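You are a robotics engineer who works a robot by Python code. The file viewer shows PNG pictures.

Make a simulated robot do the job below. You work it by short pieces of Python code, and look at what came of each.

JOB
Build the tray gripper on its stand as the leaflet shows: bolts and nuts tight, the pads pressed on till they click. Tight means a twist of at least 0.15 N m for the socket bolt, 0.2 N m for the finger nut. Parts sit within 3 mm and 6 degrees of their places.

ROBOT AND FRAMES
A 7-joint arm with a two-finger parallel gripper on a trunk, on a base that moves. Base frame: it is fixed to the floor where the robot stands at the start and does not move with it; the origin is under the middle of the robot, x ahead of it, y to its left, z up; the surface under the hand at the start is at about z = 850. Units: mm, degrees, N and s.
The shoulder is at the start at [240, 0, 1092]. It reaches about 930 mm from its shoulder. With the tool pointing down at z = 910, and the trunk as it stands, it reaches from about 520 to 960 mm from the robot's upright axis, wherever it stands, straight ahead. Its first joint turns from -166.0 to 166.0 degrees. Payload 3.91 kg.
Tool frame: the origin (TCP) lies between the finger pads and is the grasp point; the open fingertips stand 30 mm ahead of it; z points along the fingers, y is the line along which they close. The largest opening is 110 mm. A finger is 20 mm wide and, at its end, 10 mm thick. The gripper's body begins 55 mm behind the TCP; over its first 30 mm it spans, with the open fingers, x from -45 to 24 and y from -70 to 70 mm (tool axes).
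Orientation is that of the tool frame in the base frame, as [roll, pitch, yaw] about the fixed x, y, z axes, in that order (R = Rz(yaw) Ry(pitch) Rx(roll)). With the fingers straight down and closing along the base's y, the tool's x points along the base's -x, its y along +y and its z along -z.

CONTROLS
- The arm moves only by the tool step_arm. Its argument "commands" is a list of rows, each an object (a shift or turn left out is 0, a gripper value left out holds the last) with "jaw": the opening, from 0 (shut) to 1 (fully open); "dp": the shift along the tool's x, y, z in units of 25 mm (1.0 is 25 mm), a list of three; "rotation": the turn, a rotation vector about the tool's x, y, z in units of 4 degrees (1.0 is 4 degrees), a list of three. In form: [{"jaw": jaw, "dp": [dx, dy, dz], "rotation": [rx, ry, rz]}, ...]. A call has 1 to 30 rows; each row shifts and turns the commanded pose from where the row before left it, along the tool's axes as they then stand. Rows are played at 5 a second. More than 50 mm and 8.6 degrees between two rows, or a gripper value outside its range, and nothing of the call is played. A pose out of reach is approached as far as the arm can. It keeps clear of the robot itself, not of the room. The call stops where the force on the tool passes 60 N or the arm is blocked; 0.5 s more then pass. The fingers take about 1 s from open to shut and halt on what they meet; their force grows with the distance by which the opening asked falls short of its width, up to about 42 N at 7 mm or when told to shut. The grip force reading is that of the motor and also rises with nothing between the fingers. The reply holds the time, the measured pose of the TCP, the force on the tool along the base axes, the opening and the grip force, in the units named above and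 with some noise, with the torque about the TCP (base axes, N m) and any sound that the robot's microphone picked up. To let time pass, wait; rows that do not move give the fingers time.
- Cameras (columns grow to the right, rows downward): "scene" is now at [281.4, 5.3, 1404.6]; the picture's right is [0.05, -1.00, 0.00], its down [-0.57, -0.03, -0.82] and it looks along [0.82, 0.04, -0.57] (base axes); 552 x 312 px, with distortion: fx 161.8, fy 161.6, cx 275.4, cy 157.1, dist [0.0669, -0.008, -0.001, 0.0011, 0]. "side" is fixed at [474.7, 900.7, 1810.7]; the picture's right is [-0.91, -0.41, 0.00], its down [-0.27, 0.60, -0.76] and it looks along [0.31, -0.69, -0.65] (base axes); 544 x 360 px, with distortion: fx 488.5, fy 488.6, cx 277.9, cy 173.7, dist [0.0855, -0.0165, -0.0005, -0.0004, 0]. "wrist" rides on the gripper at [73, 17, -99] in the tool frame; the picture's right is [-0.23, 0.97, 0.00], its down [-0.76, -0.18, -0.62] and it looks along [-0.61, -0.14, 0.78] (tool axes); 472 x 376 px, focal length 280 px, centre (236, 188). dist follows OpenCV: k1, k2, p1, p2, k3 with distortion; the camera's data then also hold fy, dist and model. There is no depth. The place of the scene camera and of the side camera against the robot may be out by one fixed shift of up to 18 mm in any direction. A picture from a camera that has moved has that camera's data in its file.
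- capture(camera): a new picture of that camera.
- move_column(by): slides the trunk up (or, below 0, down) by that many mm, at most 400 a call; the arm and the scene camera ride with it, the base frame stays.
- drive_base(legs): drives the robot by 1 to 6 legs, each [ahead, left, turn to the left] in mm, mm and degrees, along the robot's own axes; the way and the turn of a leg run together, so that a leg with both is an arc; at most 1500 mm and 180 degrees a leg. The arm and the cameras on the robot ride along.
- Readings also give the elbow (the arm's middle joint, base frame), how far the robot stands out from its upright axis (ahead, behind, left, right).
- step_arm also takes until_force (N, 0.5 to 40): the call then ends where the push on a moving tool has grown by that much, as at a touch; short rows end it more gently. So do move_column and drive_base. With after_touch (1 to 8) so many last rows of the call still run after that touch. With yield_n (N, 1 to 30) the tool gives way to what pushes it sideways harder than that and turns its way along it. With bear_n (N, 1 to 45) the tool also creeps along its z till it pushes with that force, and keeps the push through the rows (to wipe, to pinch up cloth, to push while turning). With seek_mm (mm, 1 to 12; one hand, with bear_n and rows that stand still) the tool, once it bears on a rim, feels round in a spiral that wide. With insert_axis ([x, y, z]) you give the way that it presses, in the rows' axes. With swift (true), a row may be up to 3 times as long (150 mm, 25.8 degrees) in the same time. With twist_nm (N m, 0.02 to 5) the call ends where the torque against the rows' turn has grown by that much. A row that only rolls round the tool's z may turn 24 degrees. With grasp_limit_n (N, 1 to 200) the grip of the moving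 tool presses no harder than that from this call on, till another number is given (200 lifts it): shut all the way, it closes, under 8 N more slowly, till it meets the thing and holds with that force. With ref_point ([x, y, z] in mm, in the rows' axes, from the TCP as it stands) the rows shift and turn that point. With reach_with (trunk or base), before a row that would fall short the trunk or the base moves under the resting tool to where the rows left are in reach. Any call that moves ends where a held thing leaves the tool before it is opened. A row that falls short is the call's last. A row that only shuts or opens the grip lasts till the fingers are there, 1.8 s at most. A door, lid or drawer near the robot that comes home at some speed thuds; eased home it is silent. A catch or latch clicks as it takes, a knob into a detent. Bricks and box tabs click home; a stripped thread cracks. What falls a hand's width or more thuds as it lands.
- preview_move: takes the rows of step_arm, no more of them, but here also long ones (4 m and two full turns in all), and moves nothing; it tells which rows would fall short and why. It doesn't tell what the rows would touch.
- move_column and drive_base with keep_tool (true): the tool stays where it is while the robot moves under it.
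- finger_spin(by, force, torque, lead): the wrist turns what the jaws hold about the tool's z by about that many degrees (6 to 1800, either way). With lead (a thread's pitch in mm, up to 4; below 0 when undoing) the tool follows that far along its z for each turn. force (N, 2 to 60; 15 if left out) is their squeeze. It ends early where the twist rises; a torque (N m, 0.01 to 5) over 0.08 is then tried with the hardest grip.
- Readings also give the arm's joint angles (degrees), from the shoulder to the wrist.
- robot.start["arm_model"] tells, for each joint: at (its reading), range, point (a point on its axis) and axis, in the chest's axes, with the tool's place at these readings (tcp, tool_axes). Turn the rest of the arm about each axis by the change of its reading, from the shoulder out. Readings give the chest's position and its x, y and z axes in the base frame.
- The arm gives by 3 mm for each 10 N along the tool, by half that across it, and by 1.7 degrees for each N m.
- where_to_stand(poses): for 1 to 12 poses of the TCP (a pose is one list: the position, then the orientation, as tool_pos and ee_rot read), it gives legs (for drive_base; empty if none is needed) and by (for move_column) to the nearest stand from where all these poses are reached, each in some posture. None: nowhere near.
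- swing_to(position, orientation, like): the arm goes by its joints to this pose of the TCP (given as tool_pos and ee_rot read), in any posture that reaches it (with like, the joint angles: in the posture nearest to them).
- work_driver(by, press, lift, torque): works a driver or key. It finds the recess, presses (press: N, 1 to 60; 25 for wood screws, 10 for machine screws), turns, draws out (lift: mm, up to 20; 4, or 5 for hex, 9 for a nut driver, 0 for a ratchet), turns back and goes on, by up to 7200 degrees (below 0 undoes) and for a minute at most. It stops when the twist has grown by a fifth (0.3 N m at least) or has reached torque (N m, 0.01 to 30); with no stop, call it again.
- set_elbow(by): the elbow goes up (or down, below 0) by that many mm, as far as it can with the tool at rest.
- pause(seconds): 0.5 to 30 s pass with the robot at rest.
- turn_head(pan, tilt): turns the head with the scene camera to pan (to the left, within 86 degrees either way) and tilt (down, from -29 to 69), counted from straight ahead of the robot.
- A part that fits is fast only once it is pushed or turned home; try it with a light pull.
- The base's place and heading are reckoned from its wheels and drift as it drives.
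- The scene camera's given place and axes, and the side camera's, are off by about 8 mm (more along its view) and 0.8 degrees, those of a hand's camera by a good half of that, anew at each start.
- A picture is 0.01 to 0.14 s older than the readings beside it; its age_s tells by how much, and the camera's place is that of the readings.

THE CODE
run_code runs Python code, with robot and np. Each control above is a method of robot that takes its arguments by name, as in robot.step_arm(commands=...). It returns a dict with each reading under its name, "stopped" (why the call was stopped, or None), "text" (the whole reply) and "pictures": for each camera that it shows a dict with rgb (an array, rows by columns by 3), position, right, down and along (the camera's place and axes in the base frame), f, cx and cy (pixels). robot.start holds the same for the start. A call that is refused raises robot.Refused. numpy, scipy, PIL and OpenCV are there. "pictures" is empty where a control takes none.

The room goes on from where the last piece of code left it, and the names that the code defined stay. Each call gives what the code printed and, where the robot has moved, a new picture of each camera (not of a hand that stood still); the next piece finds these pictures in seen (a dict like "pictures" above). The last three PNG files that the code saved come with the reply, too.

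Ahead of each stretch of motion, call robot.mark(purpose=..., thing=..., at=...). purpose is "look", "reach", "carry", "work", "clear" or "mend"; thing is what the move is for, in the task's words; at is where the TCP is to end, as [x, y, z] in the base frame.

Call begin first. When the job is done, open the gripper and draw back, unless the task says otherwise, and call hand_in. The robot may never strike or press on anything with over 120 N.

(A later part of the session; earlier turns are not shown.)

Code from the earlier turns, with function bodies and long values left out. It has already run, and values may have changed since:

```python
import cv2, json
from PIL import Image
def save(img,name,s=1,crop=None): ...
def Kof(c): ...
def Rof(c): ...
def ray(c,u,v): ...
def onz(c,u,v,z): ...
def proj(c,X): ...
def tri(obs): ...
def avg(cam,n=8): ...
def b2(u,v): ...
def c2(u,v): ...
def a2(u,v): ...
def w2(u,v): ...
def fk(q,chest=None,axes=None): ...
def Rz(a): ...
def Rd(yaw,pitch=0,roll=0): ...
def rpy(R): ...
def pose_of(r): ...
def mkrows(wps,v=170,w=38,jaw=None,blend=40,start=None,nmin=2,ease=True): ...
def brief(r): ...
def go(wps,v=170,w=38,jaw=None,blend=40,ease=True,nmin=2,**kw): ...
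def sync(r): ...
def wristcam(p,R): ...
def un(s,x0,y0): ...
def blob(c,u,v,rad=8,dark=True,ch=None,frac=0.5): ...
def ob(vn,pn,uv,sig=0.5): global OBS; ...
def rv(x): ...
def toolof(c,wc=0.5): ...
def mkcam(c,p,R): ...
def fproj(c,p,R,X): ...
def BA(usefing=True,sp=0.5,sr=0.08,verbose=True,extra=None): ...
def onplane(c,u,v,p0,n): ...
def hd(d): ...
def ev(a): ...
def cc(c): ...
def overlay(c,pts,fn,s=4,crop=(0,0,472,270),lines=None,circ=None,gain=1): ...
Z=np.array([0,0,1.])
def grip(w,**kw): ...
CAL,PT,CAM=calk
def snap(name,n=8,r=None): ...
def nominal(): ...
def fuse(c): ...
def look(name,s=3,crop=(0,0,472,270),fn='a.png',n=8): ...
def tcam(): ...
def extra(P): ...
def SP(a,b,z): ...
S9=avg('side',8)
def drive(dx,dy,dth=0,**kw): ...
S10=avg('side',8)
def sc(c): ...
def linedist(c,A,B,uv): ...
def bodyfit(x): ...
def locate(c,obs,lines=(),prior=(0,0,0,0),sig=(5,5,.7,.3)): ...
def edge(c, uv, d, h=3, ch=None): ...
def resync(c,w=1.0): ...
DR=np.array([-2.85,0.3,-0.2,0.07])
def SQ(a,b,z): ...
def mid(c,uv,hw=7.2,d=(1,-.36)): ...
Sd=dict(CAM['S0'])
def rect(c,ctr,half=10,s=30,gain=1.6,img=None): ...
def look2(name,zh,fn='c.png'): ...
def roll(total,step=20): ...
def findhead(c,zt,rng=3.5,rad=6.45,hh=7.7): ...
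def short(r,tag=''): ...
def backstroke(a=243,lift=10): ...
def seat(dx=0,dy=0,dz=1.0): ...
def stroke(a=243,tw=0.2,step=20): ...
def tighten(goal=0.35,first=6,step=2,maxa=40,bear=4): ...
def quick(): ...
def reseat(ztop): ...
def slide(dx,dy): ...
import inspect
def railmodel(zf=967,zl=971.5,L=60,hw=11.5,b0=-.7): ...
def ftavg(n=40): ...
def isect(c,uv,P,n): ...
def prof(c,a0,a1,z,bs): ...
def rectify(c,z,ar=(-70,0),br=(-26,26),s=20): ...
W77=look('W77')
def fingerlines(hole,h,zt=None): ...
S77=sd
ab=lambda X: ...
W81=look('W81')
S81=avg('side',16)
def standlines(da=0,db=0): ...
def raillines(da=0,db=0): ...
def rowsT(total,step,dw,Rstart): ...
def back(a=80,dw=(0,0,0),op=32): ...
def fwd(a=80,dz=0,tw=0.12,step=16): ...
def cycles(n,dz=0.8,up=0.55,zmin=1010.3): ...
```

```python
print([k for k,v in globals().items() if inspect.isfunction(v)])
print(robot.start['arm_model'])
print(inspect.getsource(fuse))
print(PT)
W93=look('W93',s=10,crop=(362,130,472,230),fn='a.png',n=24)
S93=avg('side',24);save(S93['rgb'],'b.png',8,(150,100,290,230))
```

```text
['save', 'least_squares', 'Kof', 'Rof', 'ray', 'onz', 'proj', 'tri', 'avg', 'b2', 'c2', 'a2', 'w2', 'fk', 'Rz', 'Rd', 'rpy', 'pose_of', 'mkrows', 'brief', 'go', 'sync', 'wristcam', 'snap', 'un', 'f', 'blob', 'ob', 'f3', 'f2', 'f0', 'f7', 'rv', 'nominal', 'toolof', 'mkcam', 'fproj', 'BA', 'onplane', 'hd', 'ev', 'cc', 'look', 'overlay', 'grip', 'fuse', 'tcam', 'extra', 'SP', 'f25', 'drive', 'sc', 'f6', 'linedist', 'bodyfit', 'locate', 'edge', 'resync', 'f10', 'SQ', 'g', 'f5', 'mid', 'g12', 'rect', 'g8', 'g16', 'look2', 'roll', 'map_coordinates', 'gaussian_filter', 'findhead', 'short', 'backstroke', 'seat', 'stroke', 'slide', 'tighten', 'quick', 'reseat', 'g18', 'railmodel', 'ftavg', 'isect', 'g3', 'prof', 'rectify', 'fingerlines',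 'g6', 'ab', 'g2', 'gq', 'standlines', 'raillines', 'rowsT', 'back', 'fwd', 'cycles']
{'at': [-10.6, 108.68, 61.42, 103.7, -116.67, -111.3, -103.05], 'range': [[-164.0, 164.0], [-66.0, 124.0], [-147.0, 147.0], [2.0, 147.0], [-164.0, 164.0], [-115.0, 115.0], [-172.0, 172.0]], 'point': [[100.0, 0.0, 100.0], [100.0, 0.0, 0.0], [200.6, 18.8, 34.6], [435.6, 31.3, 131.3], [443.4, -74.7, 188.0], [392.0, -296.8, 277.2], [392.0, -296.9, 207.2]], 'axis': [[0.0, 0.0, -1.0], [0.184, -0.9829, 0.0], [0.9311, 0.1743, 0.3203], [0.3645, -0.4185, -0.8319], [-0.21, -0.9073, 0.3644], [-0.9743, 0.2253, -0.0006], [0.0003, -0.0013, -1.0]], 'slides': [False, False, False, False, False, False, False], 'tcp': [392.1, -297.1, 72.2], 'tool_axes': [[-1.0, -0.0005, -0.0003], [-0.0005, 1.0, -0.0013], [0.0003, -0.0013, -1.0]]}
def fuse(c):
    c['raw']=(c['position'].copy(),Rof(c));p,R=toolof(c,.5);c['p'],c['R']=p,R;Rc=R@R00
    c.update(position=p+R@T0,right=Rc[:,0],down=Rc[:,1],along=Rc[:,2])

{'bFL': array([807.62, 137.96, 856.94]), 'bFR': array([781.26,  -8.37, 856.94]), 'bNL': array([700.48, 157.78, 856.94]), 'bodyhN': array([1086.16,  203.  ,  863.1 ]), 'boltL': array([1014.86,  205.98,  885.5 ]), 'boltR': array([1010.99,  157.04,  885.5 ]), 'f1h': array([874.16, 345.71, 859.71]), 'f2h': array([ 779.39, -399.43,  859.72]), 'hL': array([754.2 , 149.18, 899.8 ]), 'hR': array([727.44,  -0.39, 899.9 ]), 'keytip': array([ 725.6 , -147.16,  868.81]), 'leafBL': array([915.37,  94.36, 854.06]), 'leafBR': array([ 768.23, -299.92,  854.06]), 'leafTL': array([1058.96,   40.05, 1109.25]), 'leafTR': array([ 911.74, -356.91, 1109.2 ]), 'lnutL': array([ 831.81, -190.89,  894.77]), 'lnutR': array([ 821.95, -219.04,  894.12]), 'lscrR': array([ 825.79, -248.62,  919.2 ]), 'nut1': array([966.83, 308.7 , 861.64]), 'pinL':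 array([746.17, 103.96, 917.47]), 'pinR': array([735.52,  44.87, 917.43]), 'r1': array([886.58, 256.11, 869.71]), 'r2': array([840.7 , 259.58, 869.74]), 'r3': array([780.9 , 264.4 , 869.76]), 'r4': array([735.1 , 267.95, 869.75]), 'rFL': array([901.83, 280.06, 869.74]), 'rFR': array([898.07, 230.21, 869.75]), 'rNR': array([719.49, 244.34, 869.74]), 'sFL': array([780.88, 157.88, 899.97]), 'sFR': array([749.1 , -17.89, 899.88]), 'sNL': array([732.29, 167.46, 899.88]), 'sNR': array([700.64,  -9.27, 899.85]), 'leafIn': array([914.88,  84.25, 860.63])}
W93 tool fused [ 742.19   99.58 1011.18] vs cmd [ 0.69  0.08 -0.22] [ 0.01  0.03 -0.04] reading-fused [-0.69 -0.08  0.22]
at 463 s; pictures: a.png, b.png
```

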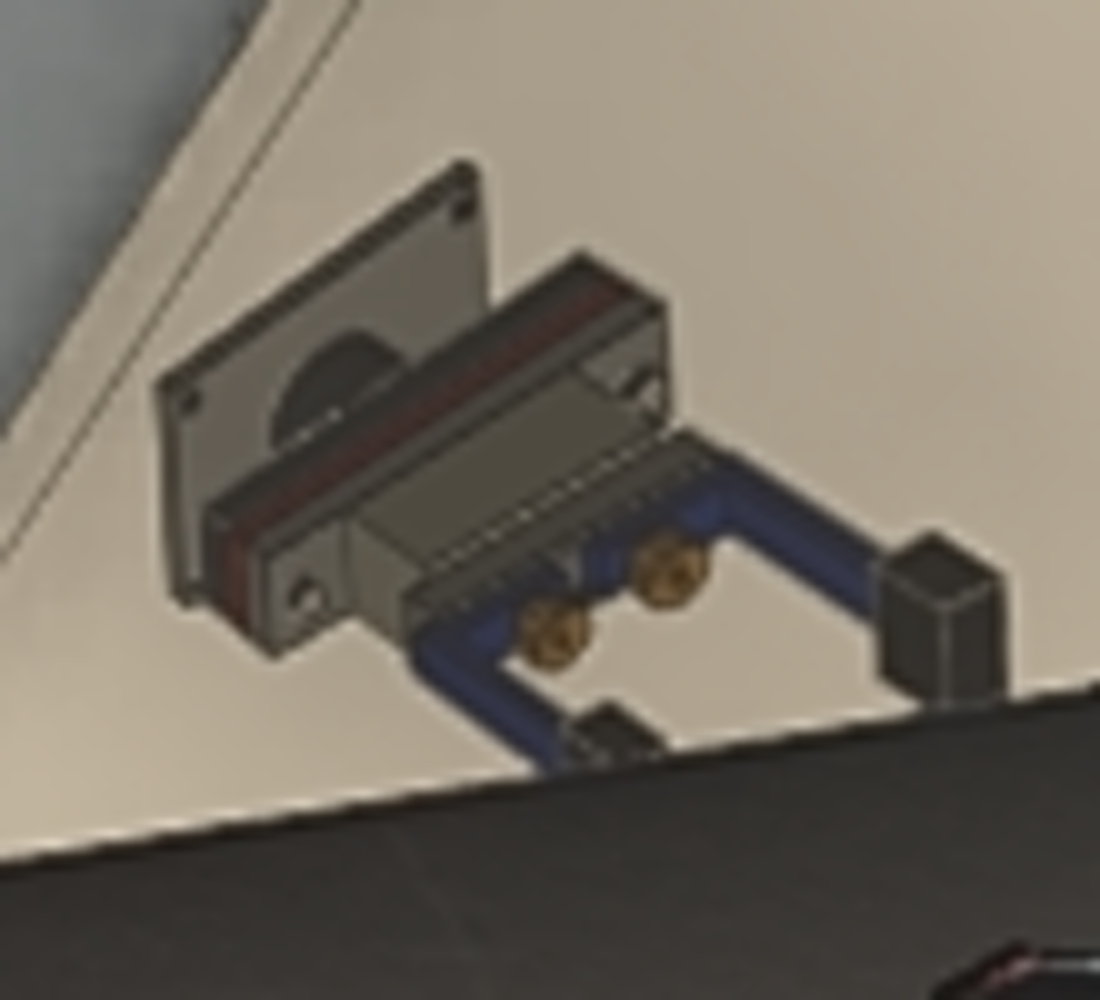

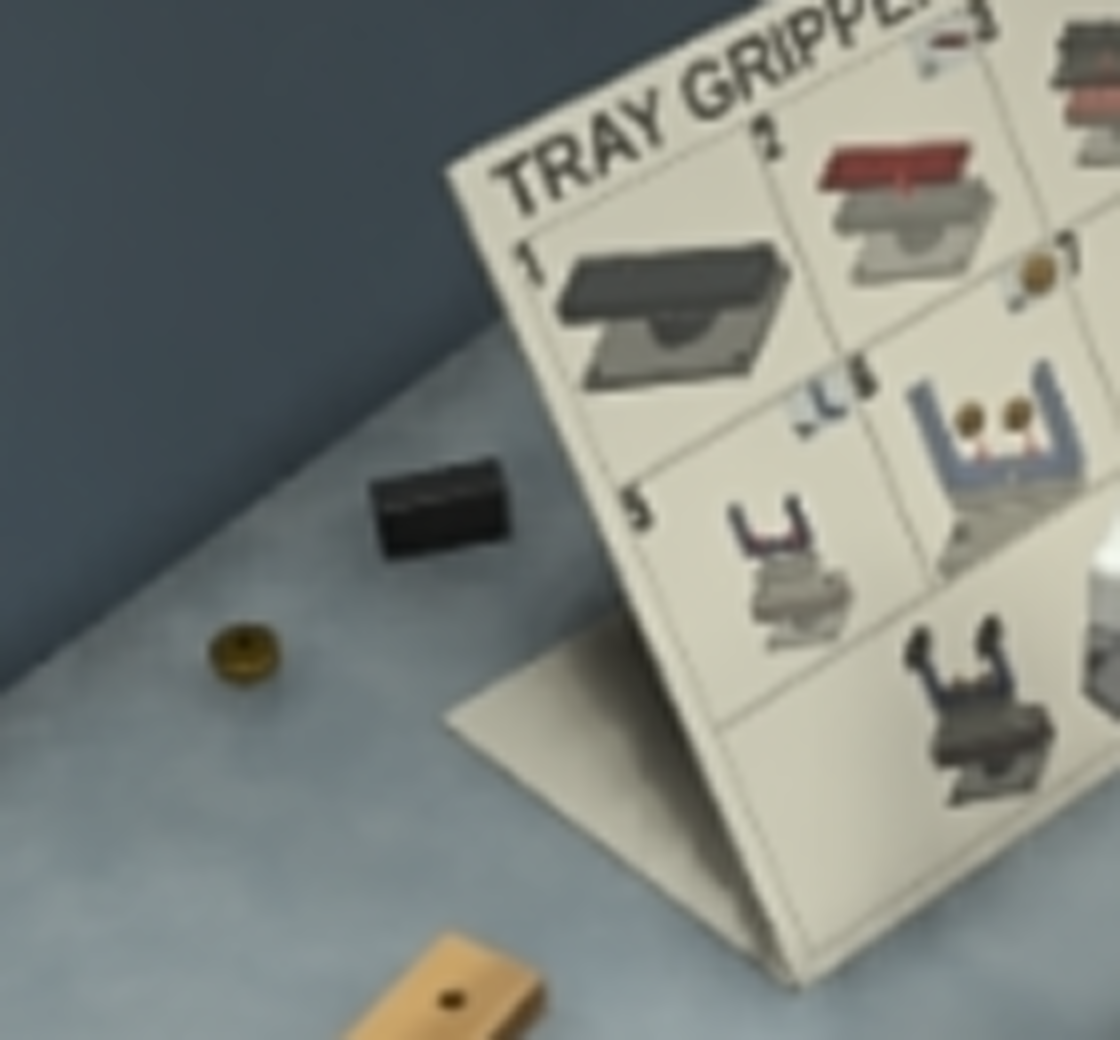

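```python
gq=un(8,150,100)
print('nut2',onz(Sd,*gq(245,642),862.5))
P=[onz(Sd,*gq(*uv),874.5) for uv in [(368,482),(498,455),(503,487),(376,513)]];print(P,np.mean(P,0),hd(P[0]-P[1]),hd(P[3]-P[2]))
B=[onz(Sd,*gq(*uv),850.7) for uv in [(385,562),(512,537)]];print(B,hd(B[0]-B[1]))
print('board',[onz(Sd,*gq(*uv),850.7) for uv in [(5,690),(250,503),(495,322)]])
print('leaf base',onz(Sd,*gq(441,718),853),onz(Sd,*gq(800,988),853),'TL',(proj(Sd,PT['leafTL']+DR[:3])[0]-[150,100]+.5)*8-.5)
for X in (np.array([1168,31,862.5]),np.array([1142,-63,870])):
  for k,c in CAM.items():
    if 'p' not in c: continue
    uv=proj(c,X)[0];d=X-np.array(c['position'])
    if d@np.array(c['along'])>0 and -10<uv[0]<482 and -10<uv[1]<275 and c['p'][0]>900: print(k,uv,np.linalg.norm(d))
save(CAM['W10']['rgb'],'a.png',3,(0,0,472,290))
save(CAM['W11']['rgb'],'b.png',3,(0,0,472,290))
```

```text
nut2 [1169.33   32.28  862.5 ]
[array([1168.89,  -53.66,  874.5 ]), array([1132.88,  -88.72,  874.5 ]), array([1121.46,  -72.83,  874.5 ]), array([1156.53,  -39.23,  874.5 ])] [1144.94  -63.61  874.5 ] 44.233510214888575 43.7649685639786
[array([1155.31,  -39.3 ,  850.7 ]), array([1119.41,  -72.52,  850.7 ])] 42.76996846772709
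board [array([1241.53,   80.57,  850.7 ]), array([1220.31,  -47.27,  850.7 ]), array([1194.04, -187.76,  850.7 ])]
leaf base [1089.91   28.81  853.  ] [911.9   92.97 853.  ] TL [444.45 173.37]
W10 [ 94.28 159.19] 328.56039251021264
W11 [ -4.08 199.21] 241.32140136534133
W12 [ -4.34 199.18] 241.35381503877866
W13 [170.25 232.47] 383.60038700492464
W19 [  0.57 239.58] 319.3849292244065
W21 [ 56.61 195.94] 367.0121128372421
W32 [137.46 108.35] 370.820061669174
W33 [141.   127.25] 365.83588276130246
W34 [141.13 127.48] 365.83310948250494
W35 [451.37 151.21] 360.4488997110345
W37 [444.84 161.83] 402.2768722060717
W63 [459.8  160.33] 352.02846943910845
W64 [138.98 105.79] 370.87272781009136
W65 [123.93  67.32] 397.8556789627715
W10 [ -3.83 164.04] 377.70582779614415
W13 [ 93.9  237.01] 411.7983413712495
W25 [461.61 269.06] 340.5407156161442
W32 [ 66.85 131.44] 416.8853818946396
W33 [ 70.48 149.54] 412.87330849692904
W34 [ 70.63 149.79] 412.86171299283643
W35 [427.82 212.55] 426.51051482558324
W36 [450.57 240.64] 400.6834218756422
W37 [424.6  225.35] 456.0865030625569
W60 [459.42 255.05] 393.24092112357613
W61 [475.36 271.33] 384.5777167163353
W62 [475.04 272.72] 384.8168556691084
W63 [441.69 232.12] 410.2335106349825
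W64 [ 64.8  115.18] 419.65816697966596
W65 [55.   91.39] 442.7002665593798
at 463 s; pictures: a.png, b.png
```

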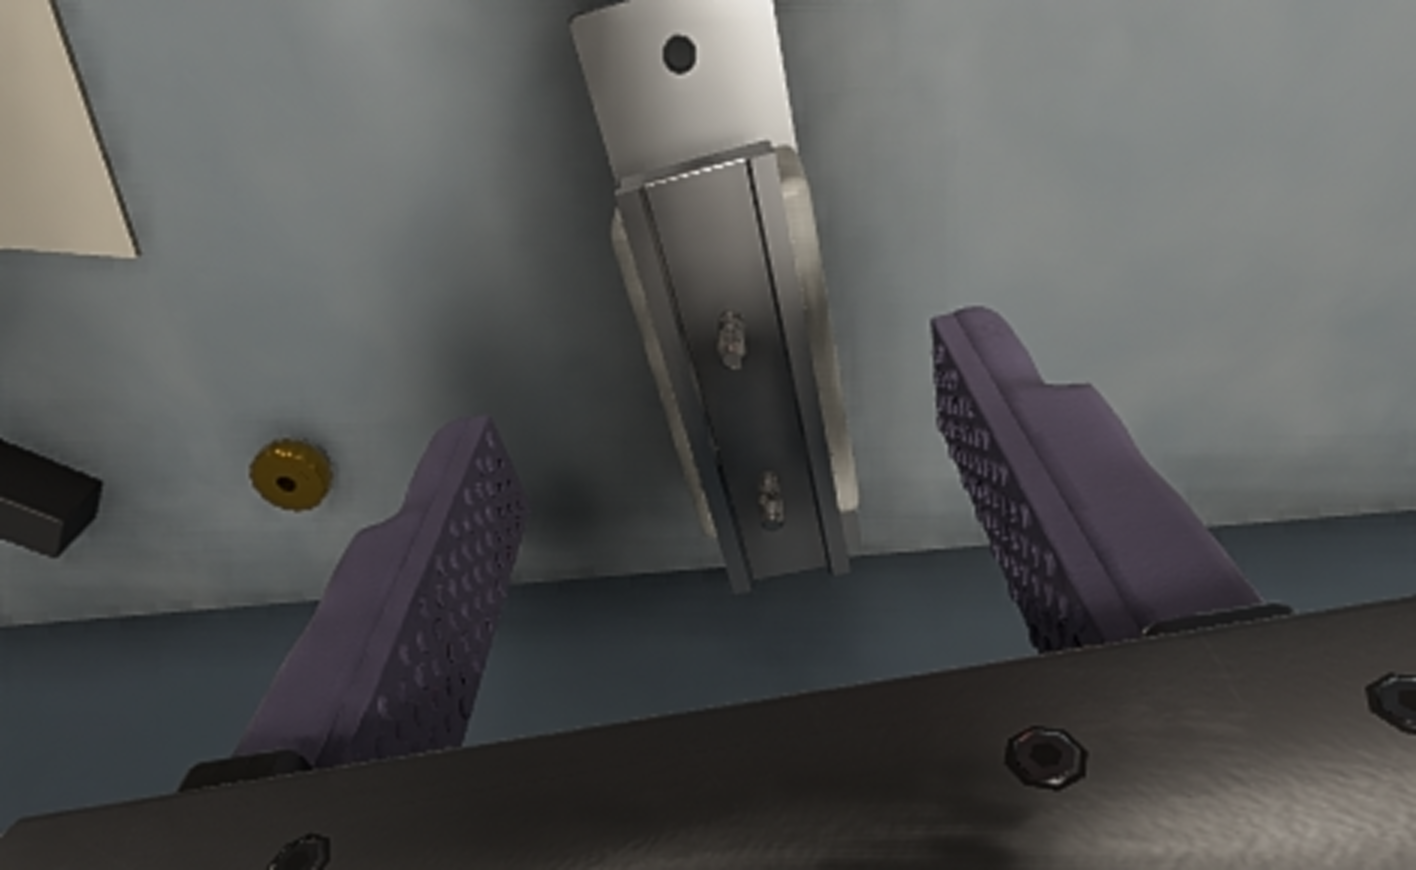

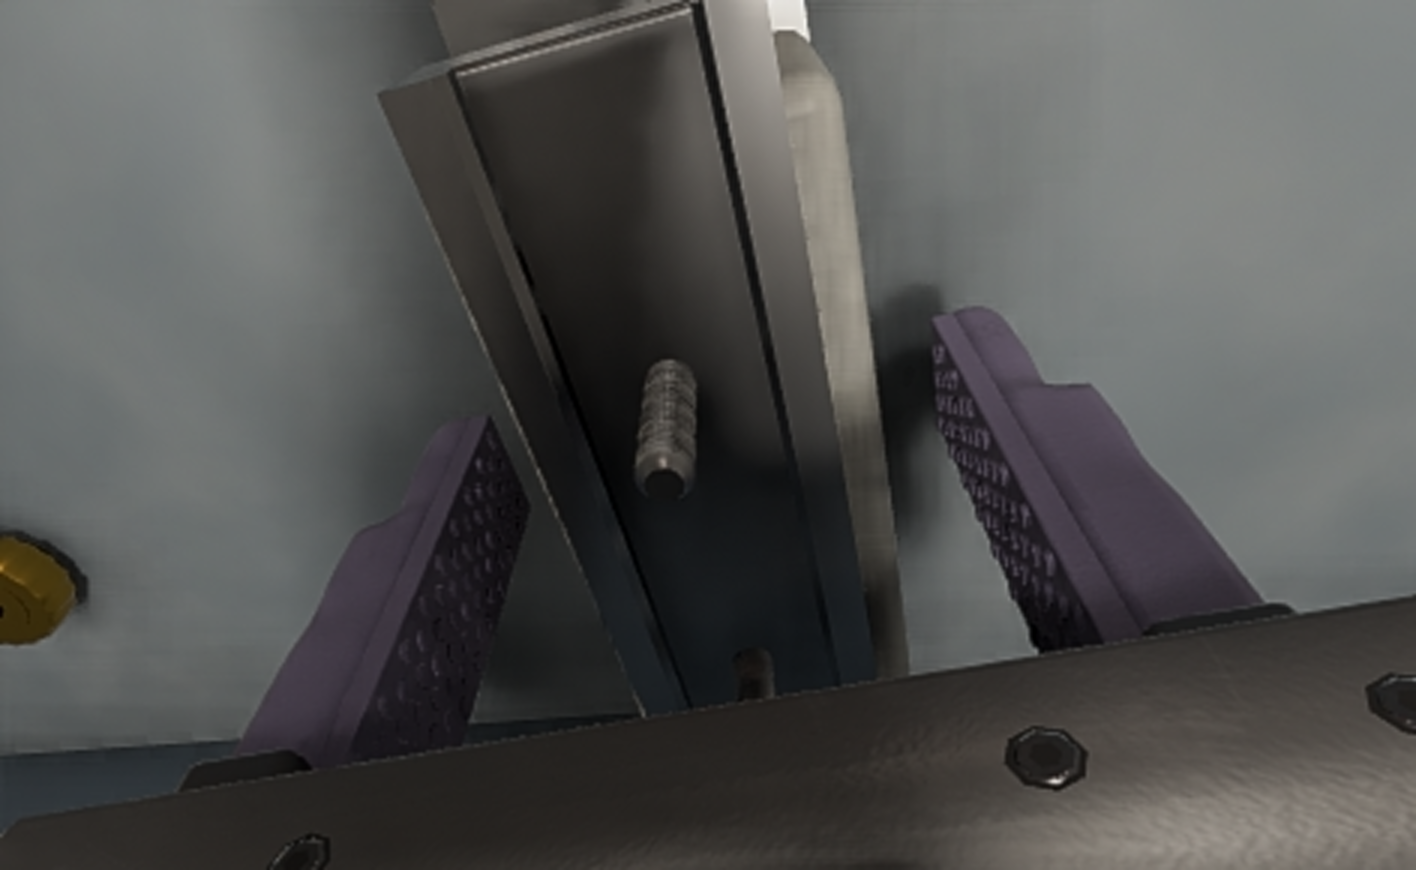

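```python
def chest_of(bx,by,bth,cz=1153.5): return np.array([bx,by,0])+137.2*ev(bth)+cz*Z, Rz(bth).T
c=dict(Sd);c['rgb']=S77['rgb'];c['rgbf']=S77['rgbf']
pts,Rt,axs=fk(W77['q'],*chest_of(133.4,57.1,.3,1153.3));print(pts,W77['p'])
def ring(P,r,c):
    d=P-np.array(c['position']);d/=np.linalg.norm(d);u=np.cross(d,Z);u/=np.linalg.norm(u);v=np.cross(d,u)
    return [P+r*(u*np.cos(a)+v*np.sin(a)) for a in np.linspace(0,2*np.pi,37)]
W=pts[5];fa=axs[4]
L=[pts[1:],ring(W,50,c),ring(W-70*fa,45,c),ring(W-150*fa,40,c),ring(W-250*fa,50,c),ring(pts[3],65,c),[W-50*axs[5],W+50*axs[5]],ring(pts[6],45,c)]
overlay(c,None,'a.png',s=5,crop=(150,175,450,330),lines=L)
c2_=dict(Sd);c2_['rgb']=S81['rgb'];c2_['rgbf']=S81['rgbf']
pts,Rt,axs=fk(W81['q'],*chest_of(133.4,57.1,.3,1153.9));W=pts[5];fa=axs[4];c=c2_
L=[pts[1:],ring(W,50,c),ring(W-70*fa,45,c),ring(W-150*fa,40,c),ring(W-250*fa,50,c),ring(pts[3],65,c),[W-50*axs[5],W+50*axs[5]],ring(pts[6],45,c),ring(pts[7]+Rt@[72,16,-102],25,c)]
overlay(c,None,'b.png',s=5,crop=(130,175,430,330),lines=L)
overlay(c,None,'c.png',s=5,crop=(290,160,544,360),gain=1.8,lines=[[np.array([547+.18*y,y,0.]) for y in (-500,500)],[np.array([647+.18*y,y,0.]) for y in (-500,500)]])
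```

```text
[[ 370.6    58.34 1253.3 ]
 [ 370.6    58.34 1153.3 ]
 [ 404.17  158.02 1177.97]
 [ 515.65  381.04 1228.63]
 [ 633.33  405.63 1221.  ]
 [ 874.71  386.15 1185.18]
 [ 874.56  385.78 1115.18]
 [ 874.26  385.16  980.18]] [875.95 385.22 980.3 ]
at 463 s; pictures: a.png, b.png, c.png
```

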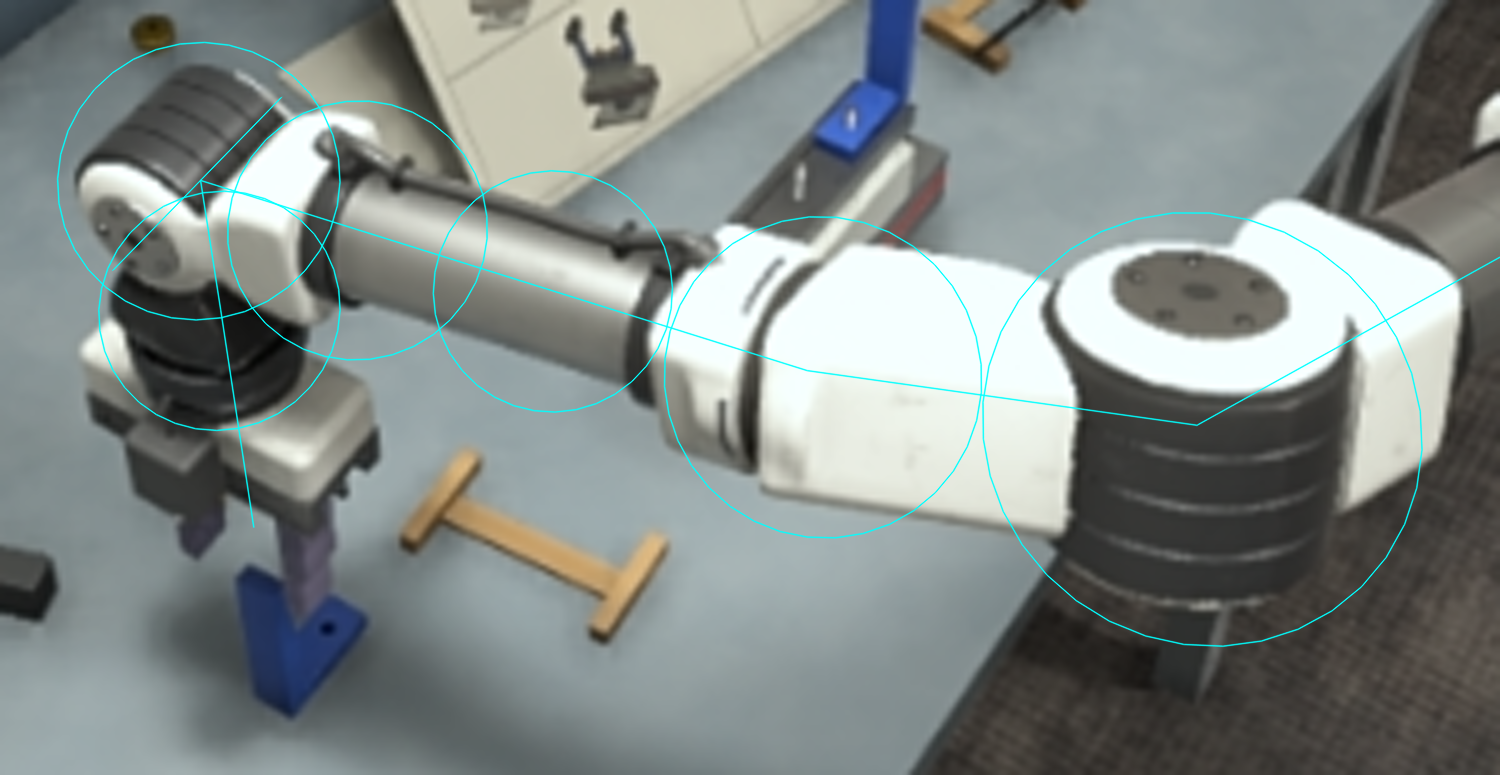

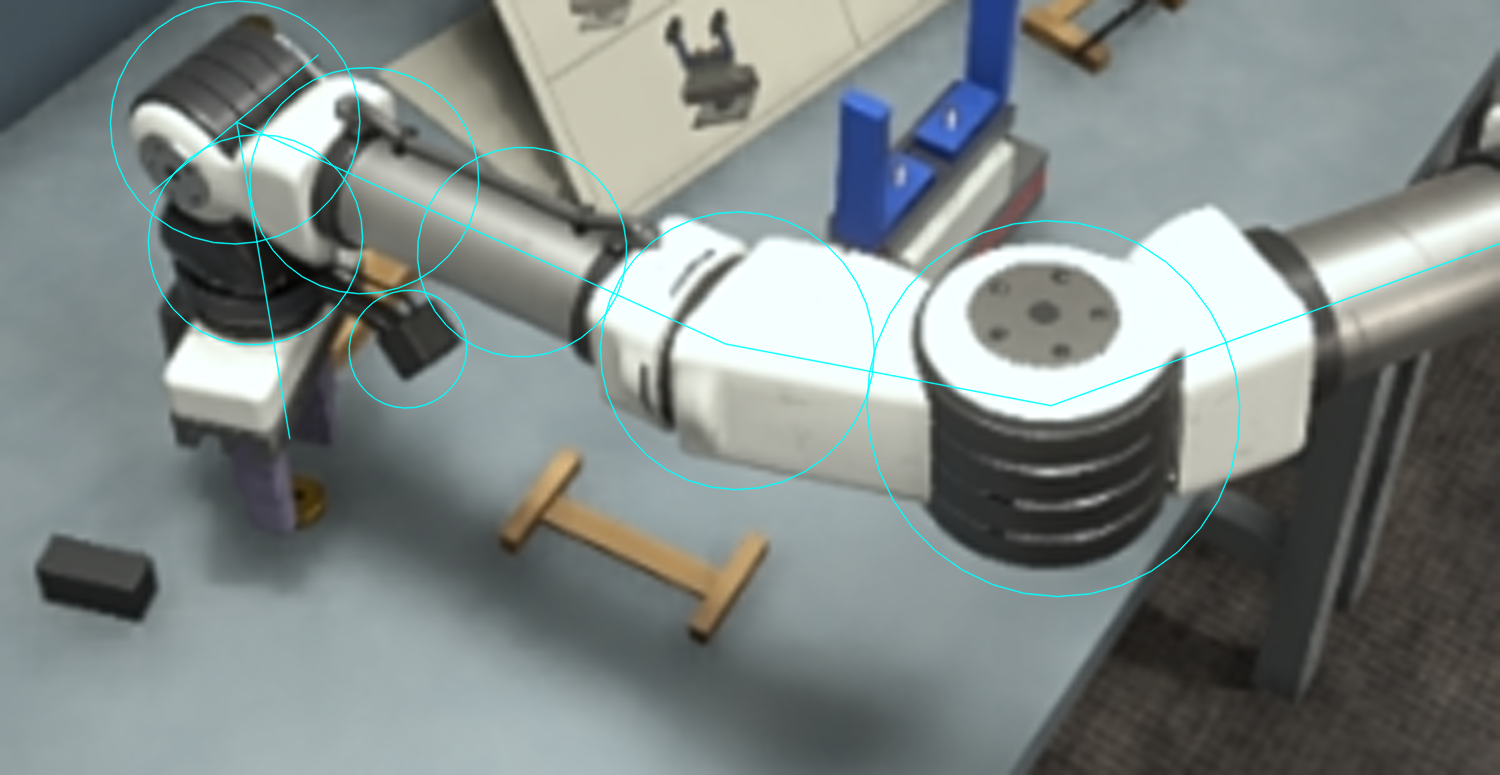

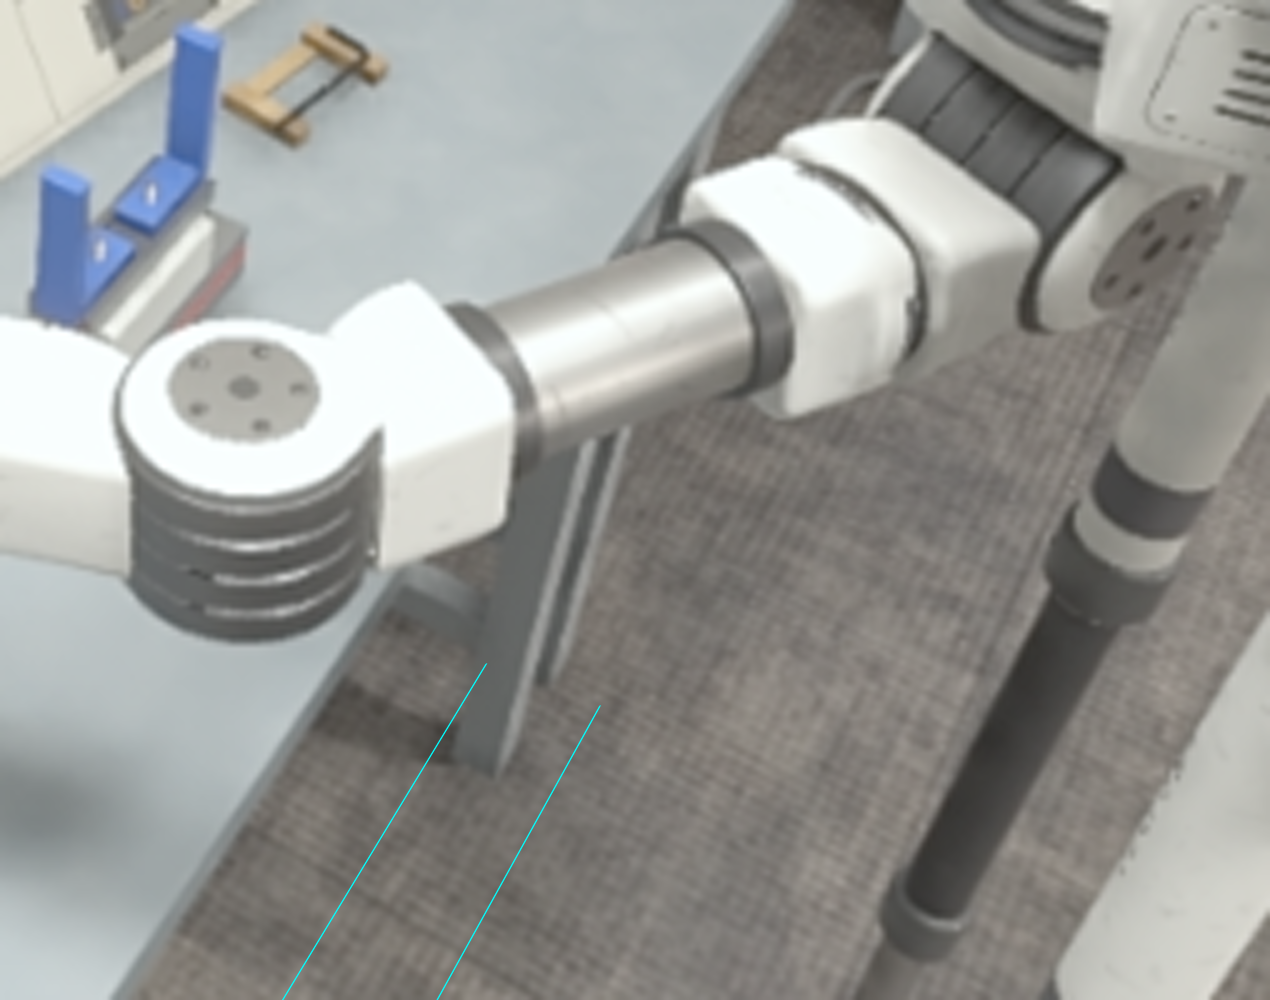

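```python
save(robot.start['pictures']['side']['rgb'],'a.png',4,(300,60,544,360))
c=dict(Sd);c['rgb']=S81['rgb'];c['rgbf']=S81['rgbf']
overlay(c,None,'b.png',s=4,crop=(300,60,544,360),gain=1.5)
for k,c in CAM.items():
    if 'p' not in c: continue
    b=c.get('base',None)
    for X in (np.array([350,-50,700.]),):
        uv=proj(c,X)[0];d=X-np.array(c['position'])
        if d@np.array(c['along'])>0 and 0<uv[0]<472 and 0<uv[1]<260: print(k,uv,b)
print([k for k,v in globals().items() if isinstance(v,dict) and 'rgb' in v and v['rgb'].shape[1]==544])
overlay(CAM['W69'],None,'c.png',s=3,gain=1.5)
```

```text
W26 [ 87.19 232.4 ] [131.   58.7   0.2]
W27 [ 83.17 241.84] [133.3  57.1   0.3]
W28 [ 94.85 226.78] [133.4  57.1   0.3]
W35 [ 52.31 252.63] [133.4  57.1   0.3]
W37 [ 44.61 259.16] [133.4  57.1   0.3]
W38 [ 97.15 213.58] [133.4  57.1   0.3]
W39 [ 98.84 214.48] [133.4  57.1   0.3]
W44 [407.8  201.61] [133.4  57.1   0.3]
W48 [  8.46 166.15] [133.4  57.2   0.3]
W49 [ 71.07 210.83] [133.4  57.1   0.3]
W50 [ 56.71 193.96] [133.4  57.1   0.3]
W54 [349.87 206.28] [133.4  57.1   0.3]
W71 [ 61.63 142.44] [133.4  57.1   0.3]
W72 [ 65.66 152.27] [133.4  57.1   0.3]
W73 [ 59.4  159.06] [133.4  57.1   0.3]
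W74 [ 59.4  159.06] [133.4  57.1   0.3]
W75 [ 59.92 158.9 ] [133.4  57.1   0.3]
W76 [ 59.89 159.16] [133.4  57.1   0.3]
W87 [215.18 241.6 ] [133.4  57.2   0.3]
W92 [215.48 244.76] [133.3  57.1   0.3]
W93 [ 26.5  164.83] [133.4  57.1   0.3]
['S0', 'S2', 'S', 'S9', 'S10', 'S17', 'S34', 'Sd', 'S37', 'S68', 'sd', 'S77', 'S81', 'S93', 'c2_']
at 463 s; pictures: a.png, b.png, c.png
```

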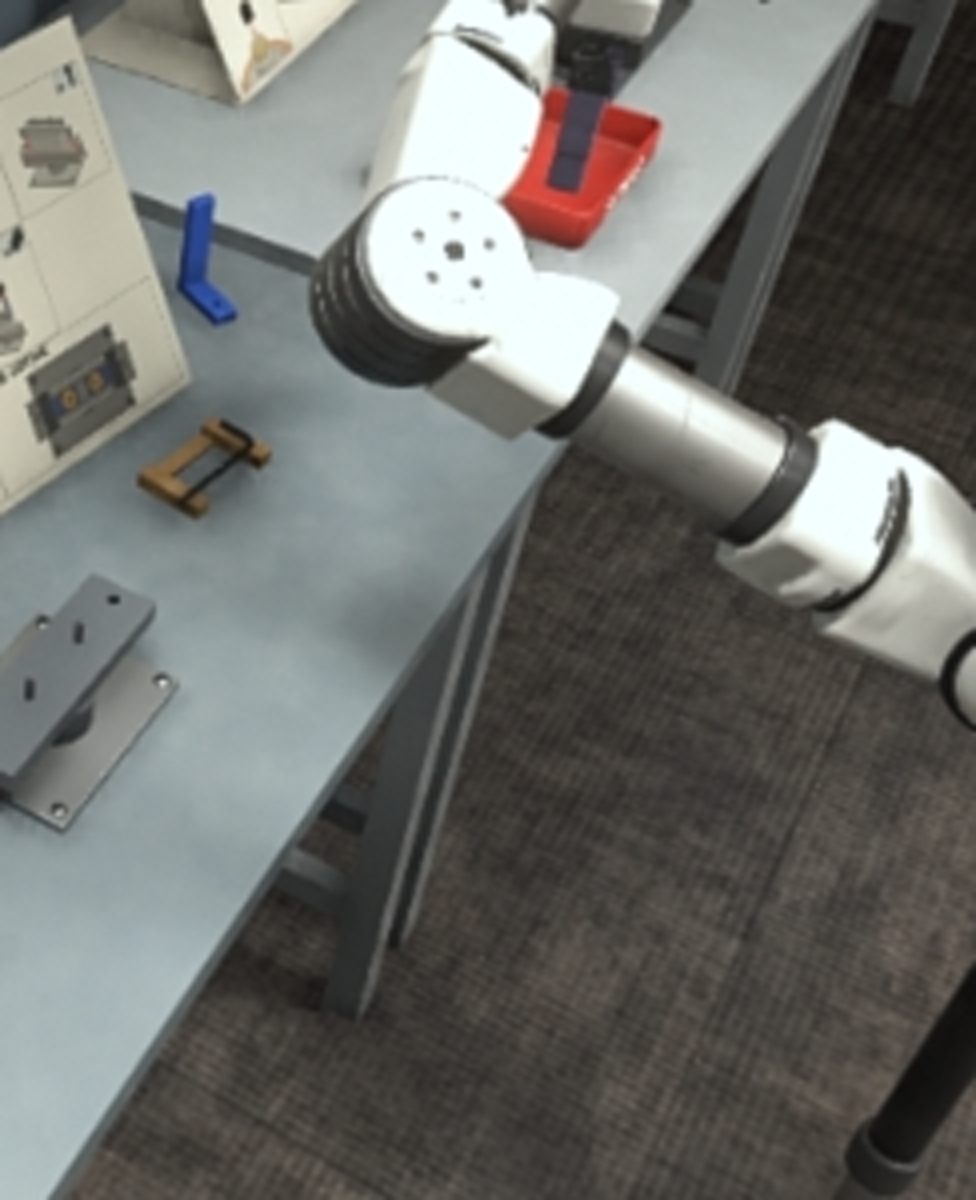

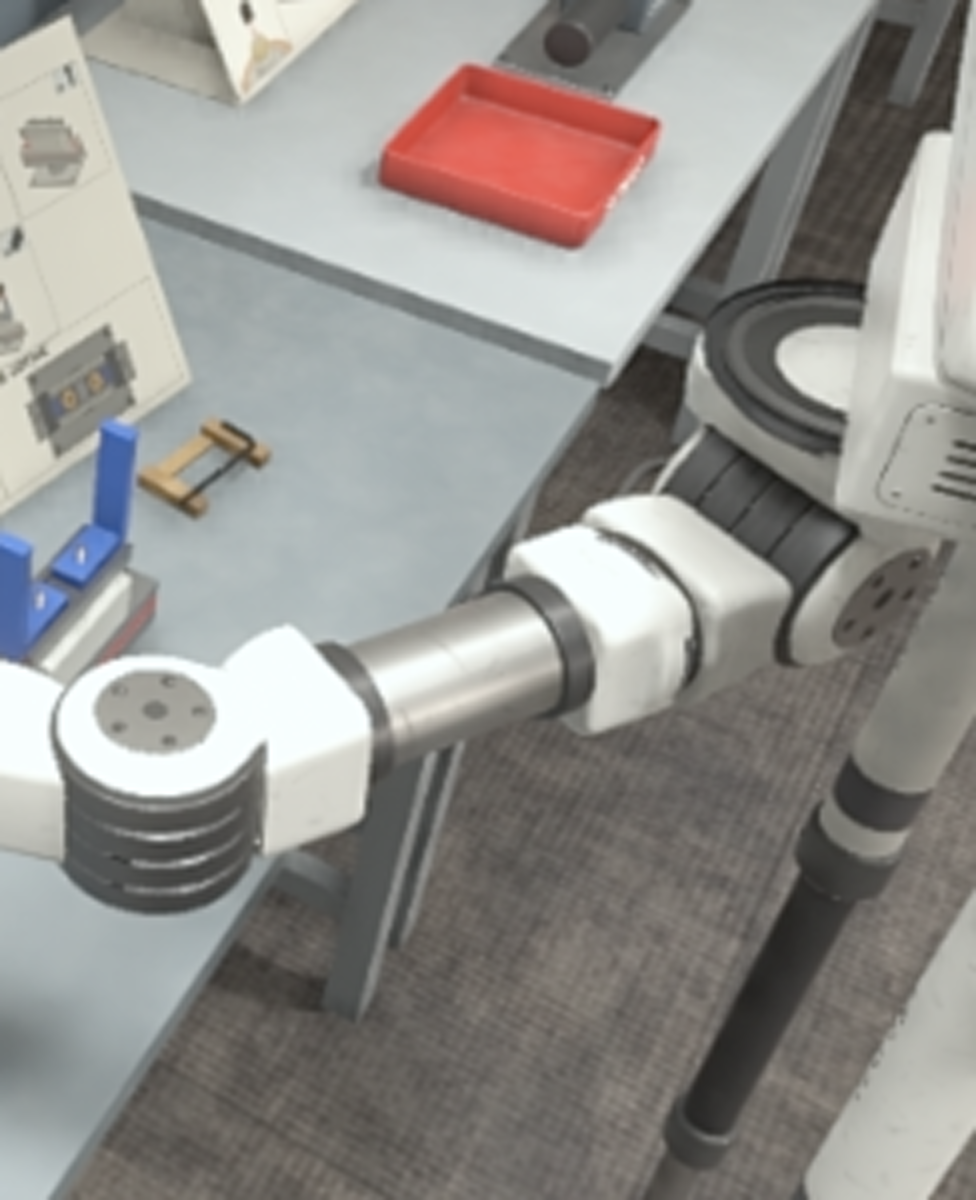

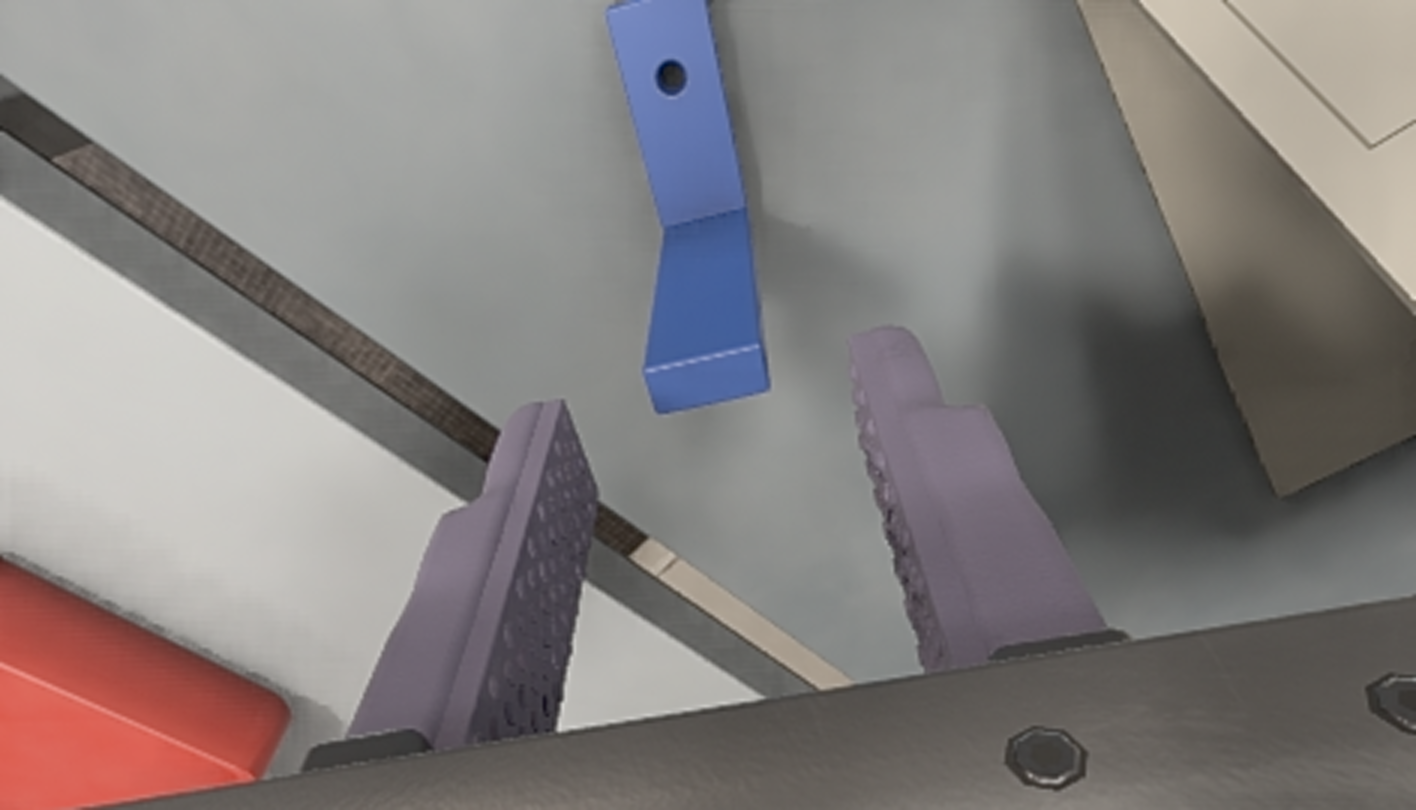

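```python
Image.fromarray(np.hstack([cv2.resize(x['rgb'][60:360,300:544],None,fx=3,fy=3,interpolation=cv2.INTER_CUBIC) for x in (S9,S10)])).save('a.png')
overlay(CAM['W38'],None,'b.png',s=3,gain=1.6)
overlay(CAM['W44'],None,'c.png',s=3,gain=1.6)
for tgt,yaw in (([1169.3,32.3,882],-15),([1145,-63.6,890],-46.3)):
    print(robot.where_to_stand(poses=[list(map(float,tgt))+list(map(float,rpy(Rd(yaw))))])['text'])
```

```text
legs: [[225.0, 0.0, 0.0]]
by: 0.0
legs: [[225.0, 0.0, 0.0]]
by: 0.0
at 463 s; pictures: scene, wrist, side, a.png, b.png, c.png
```

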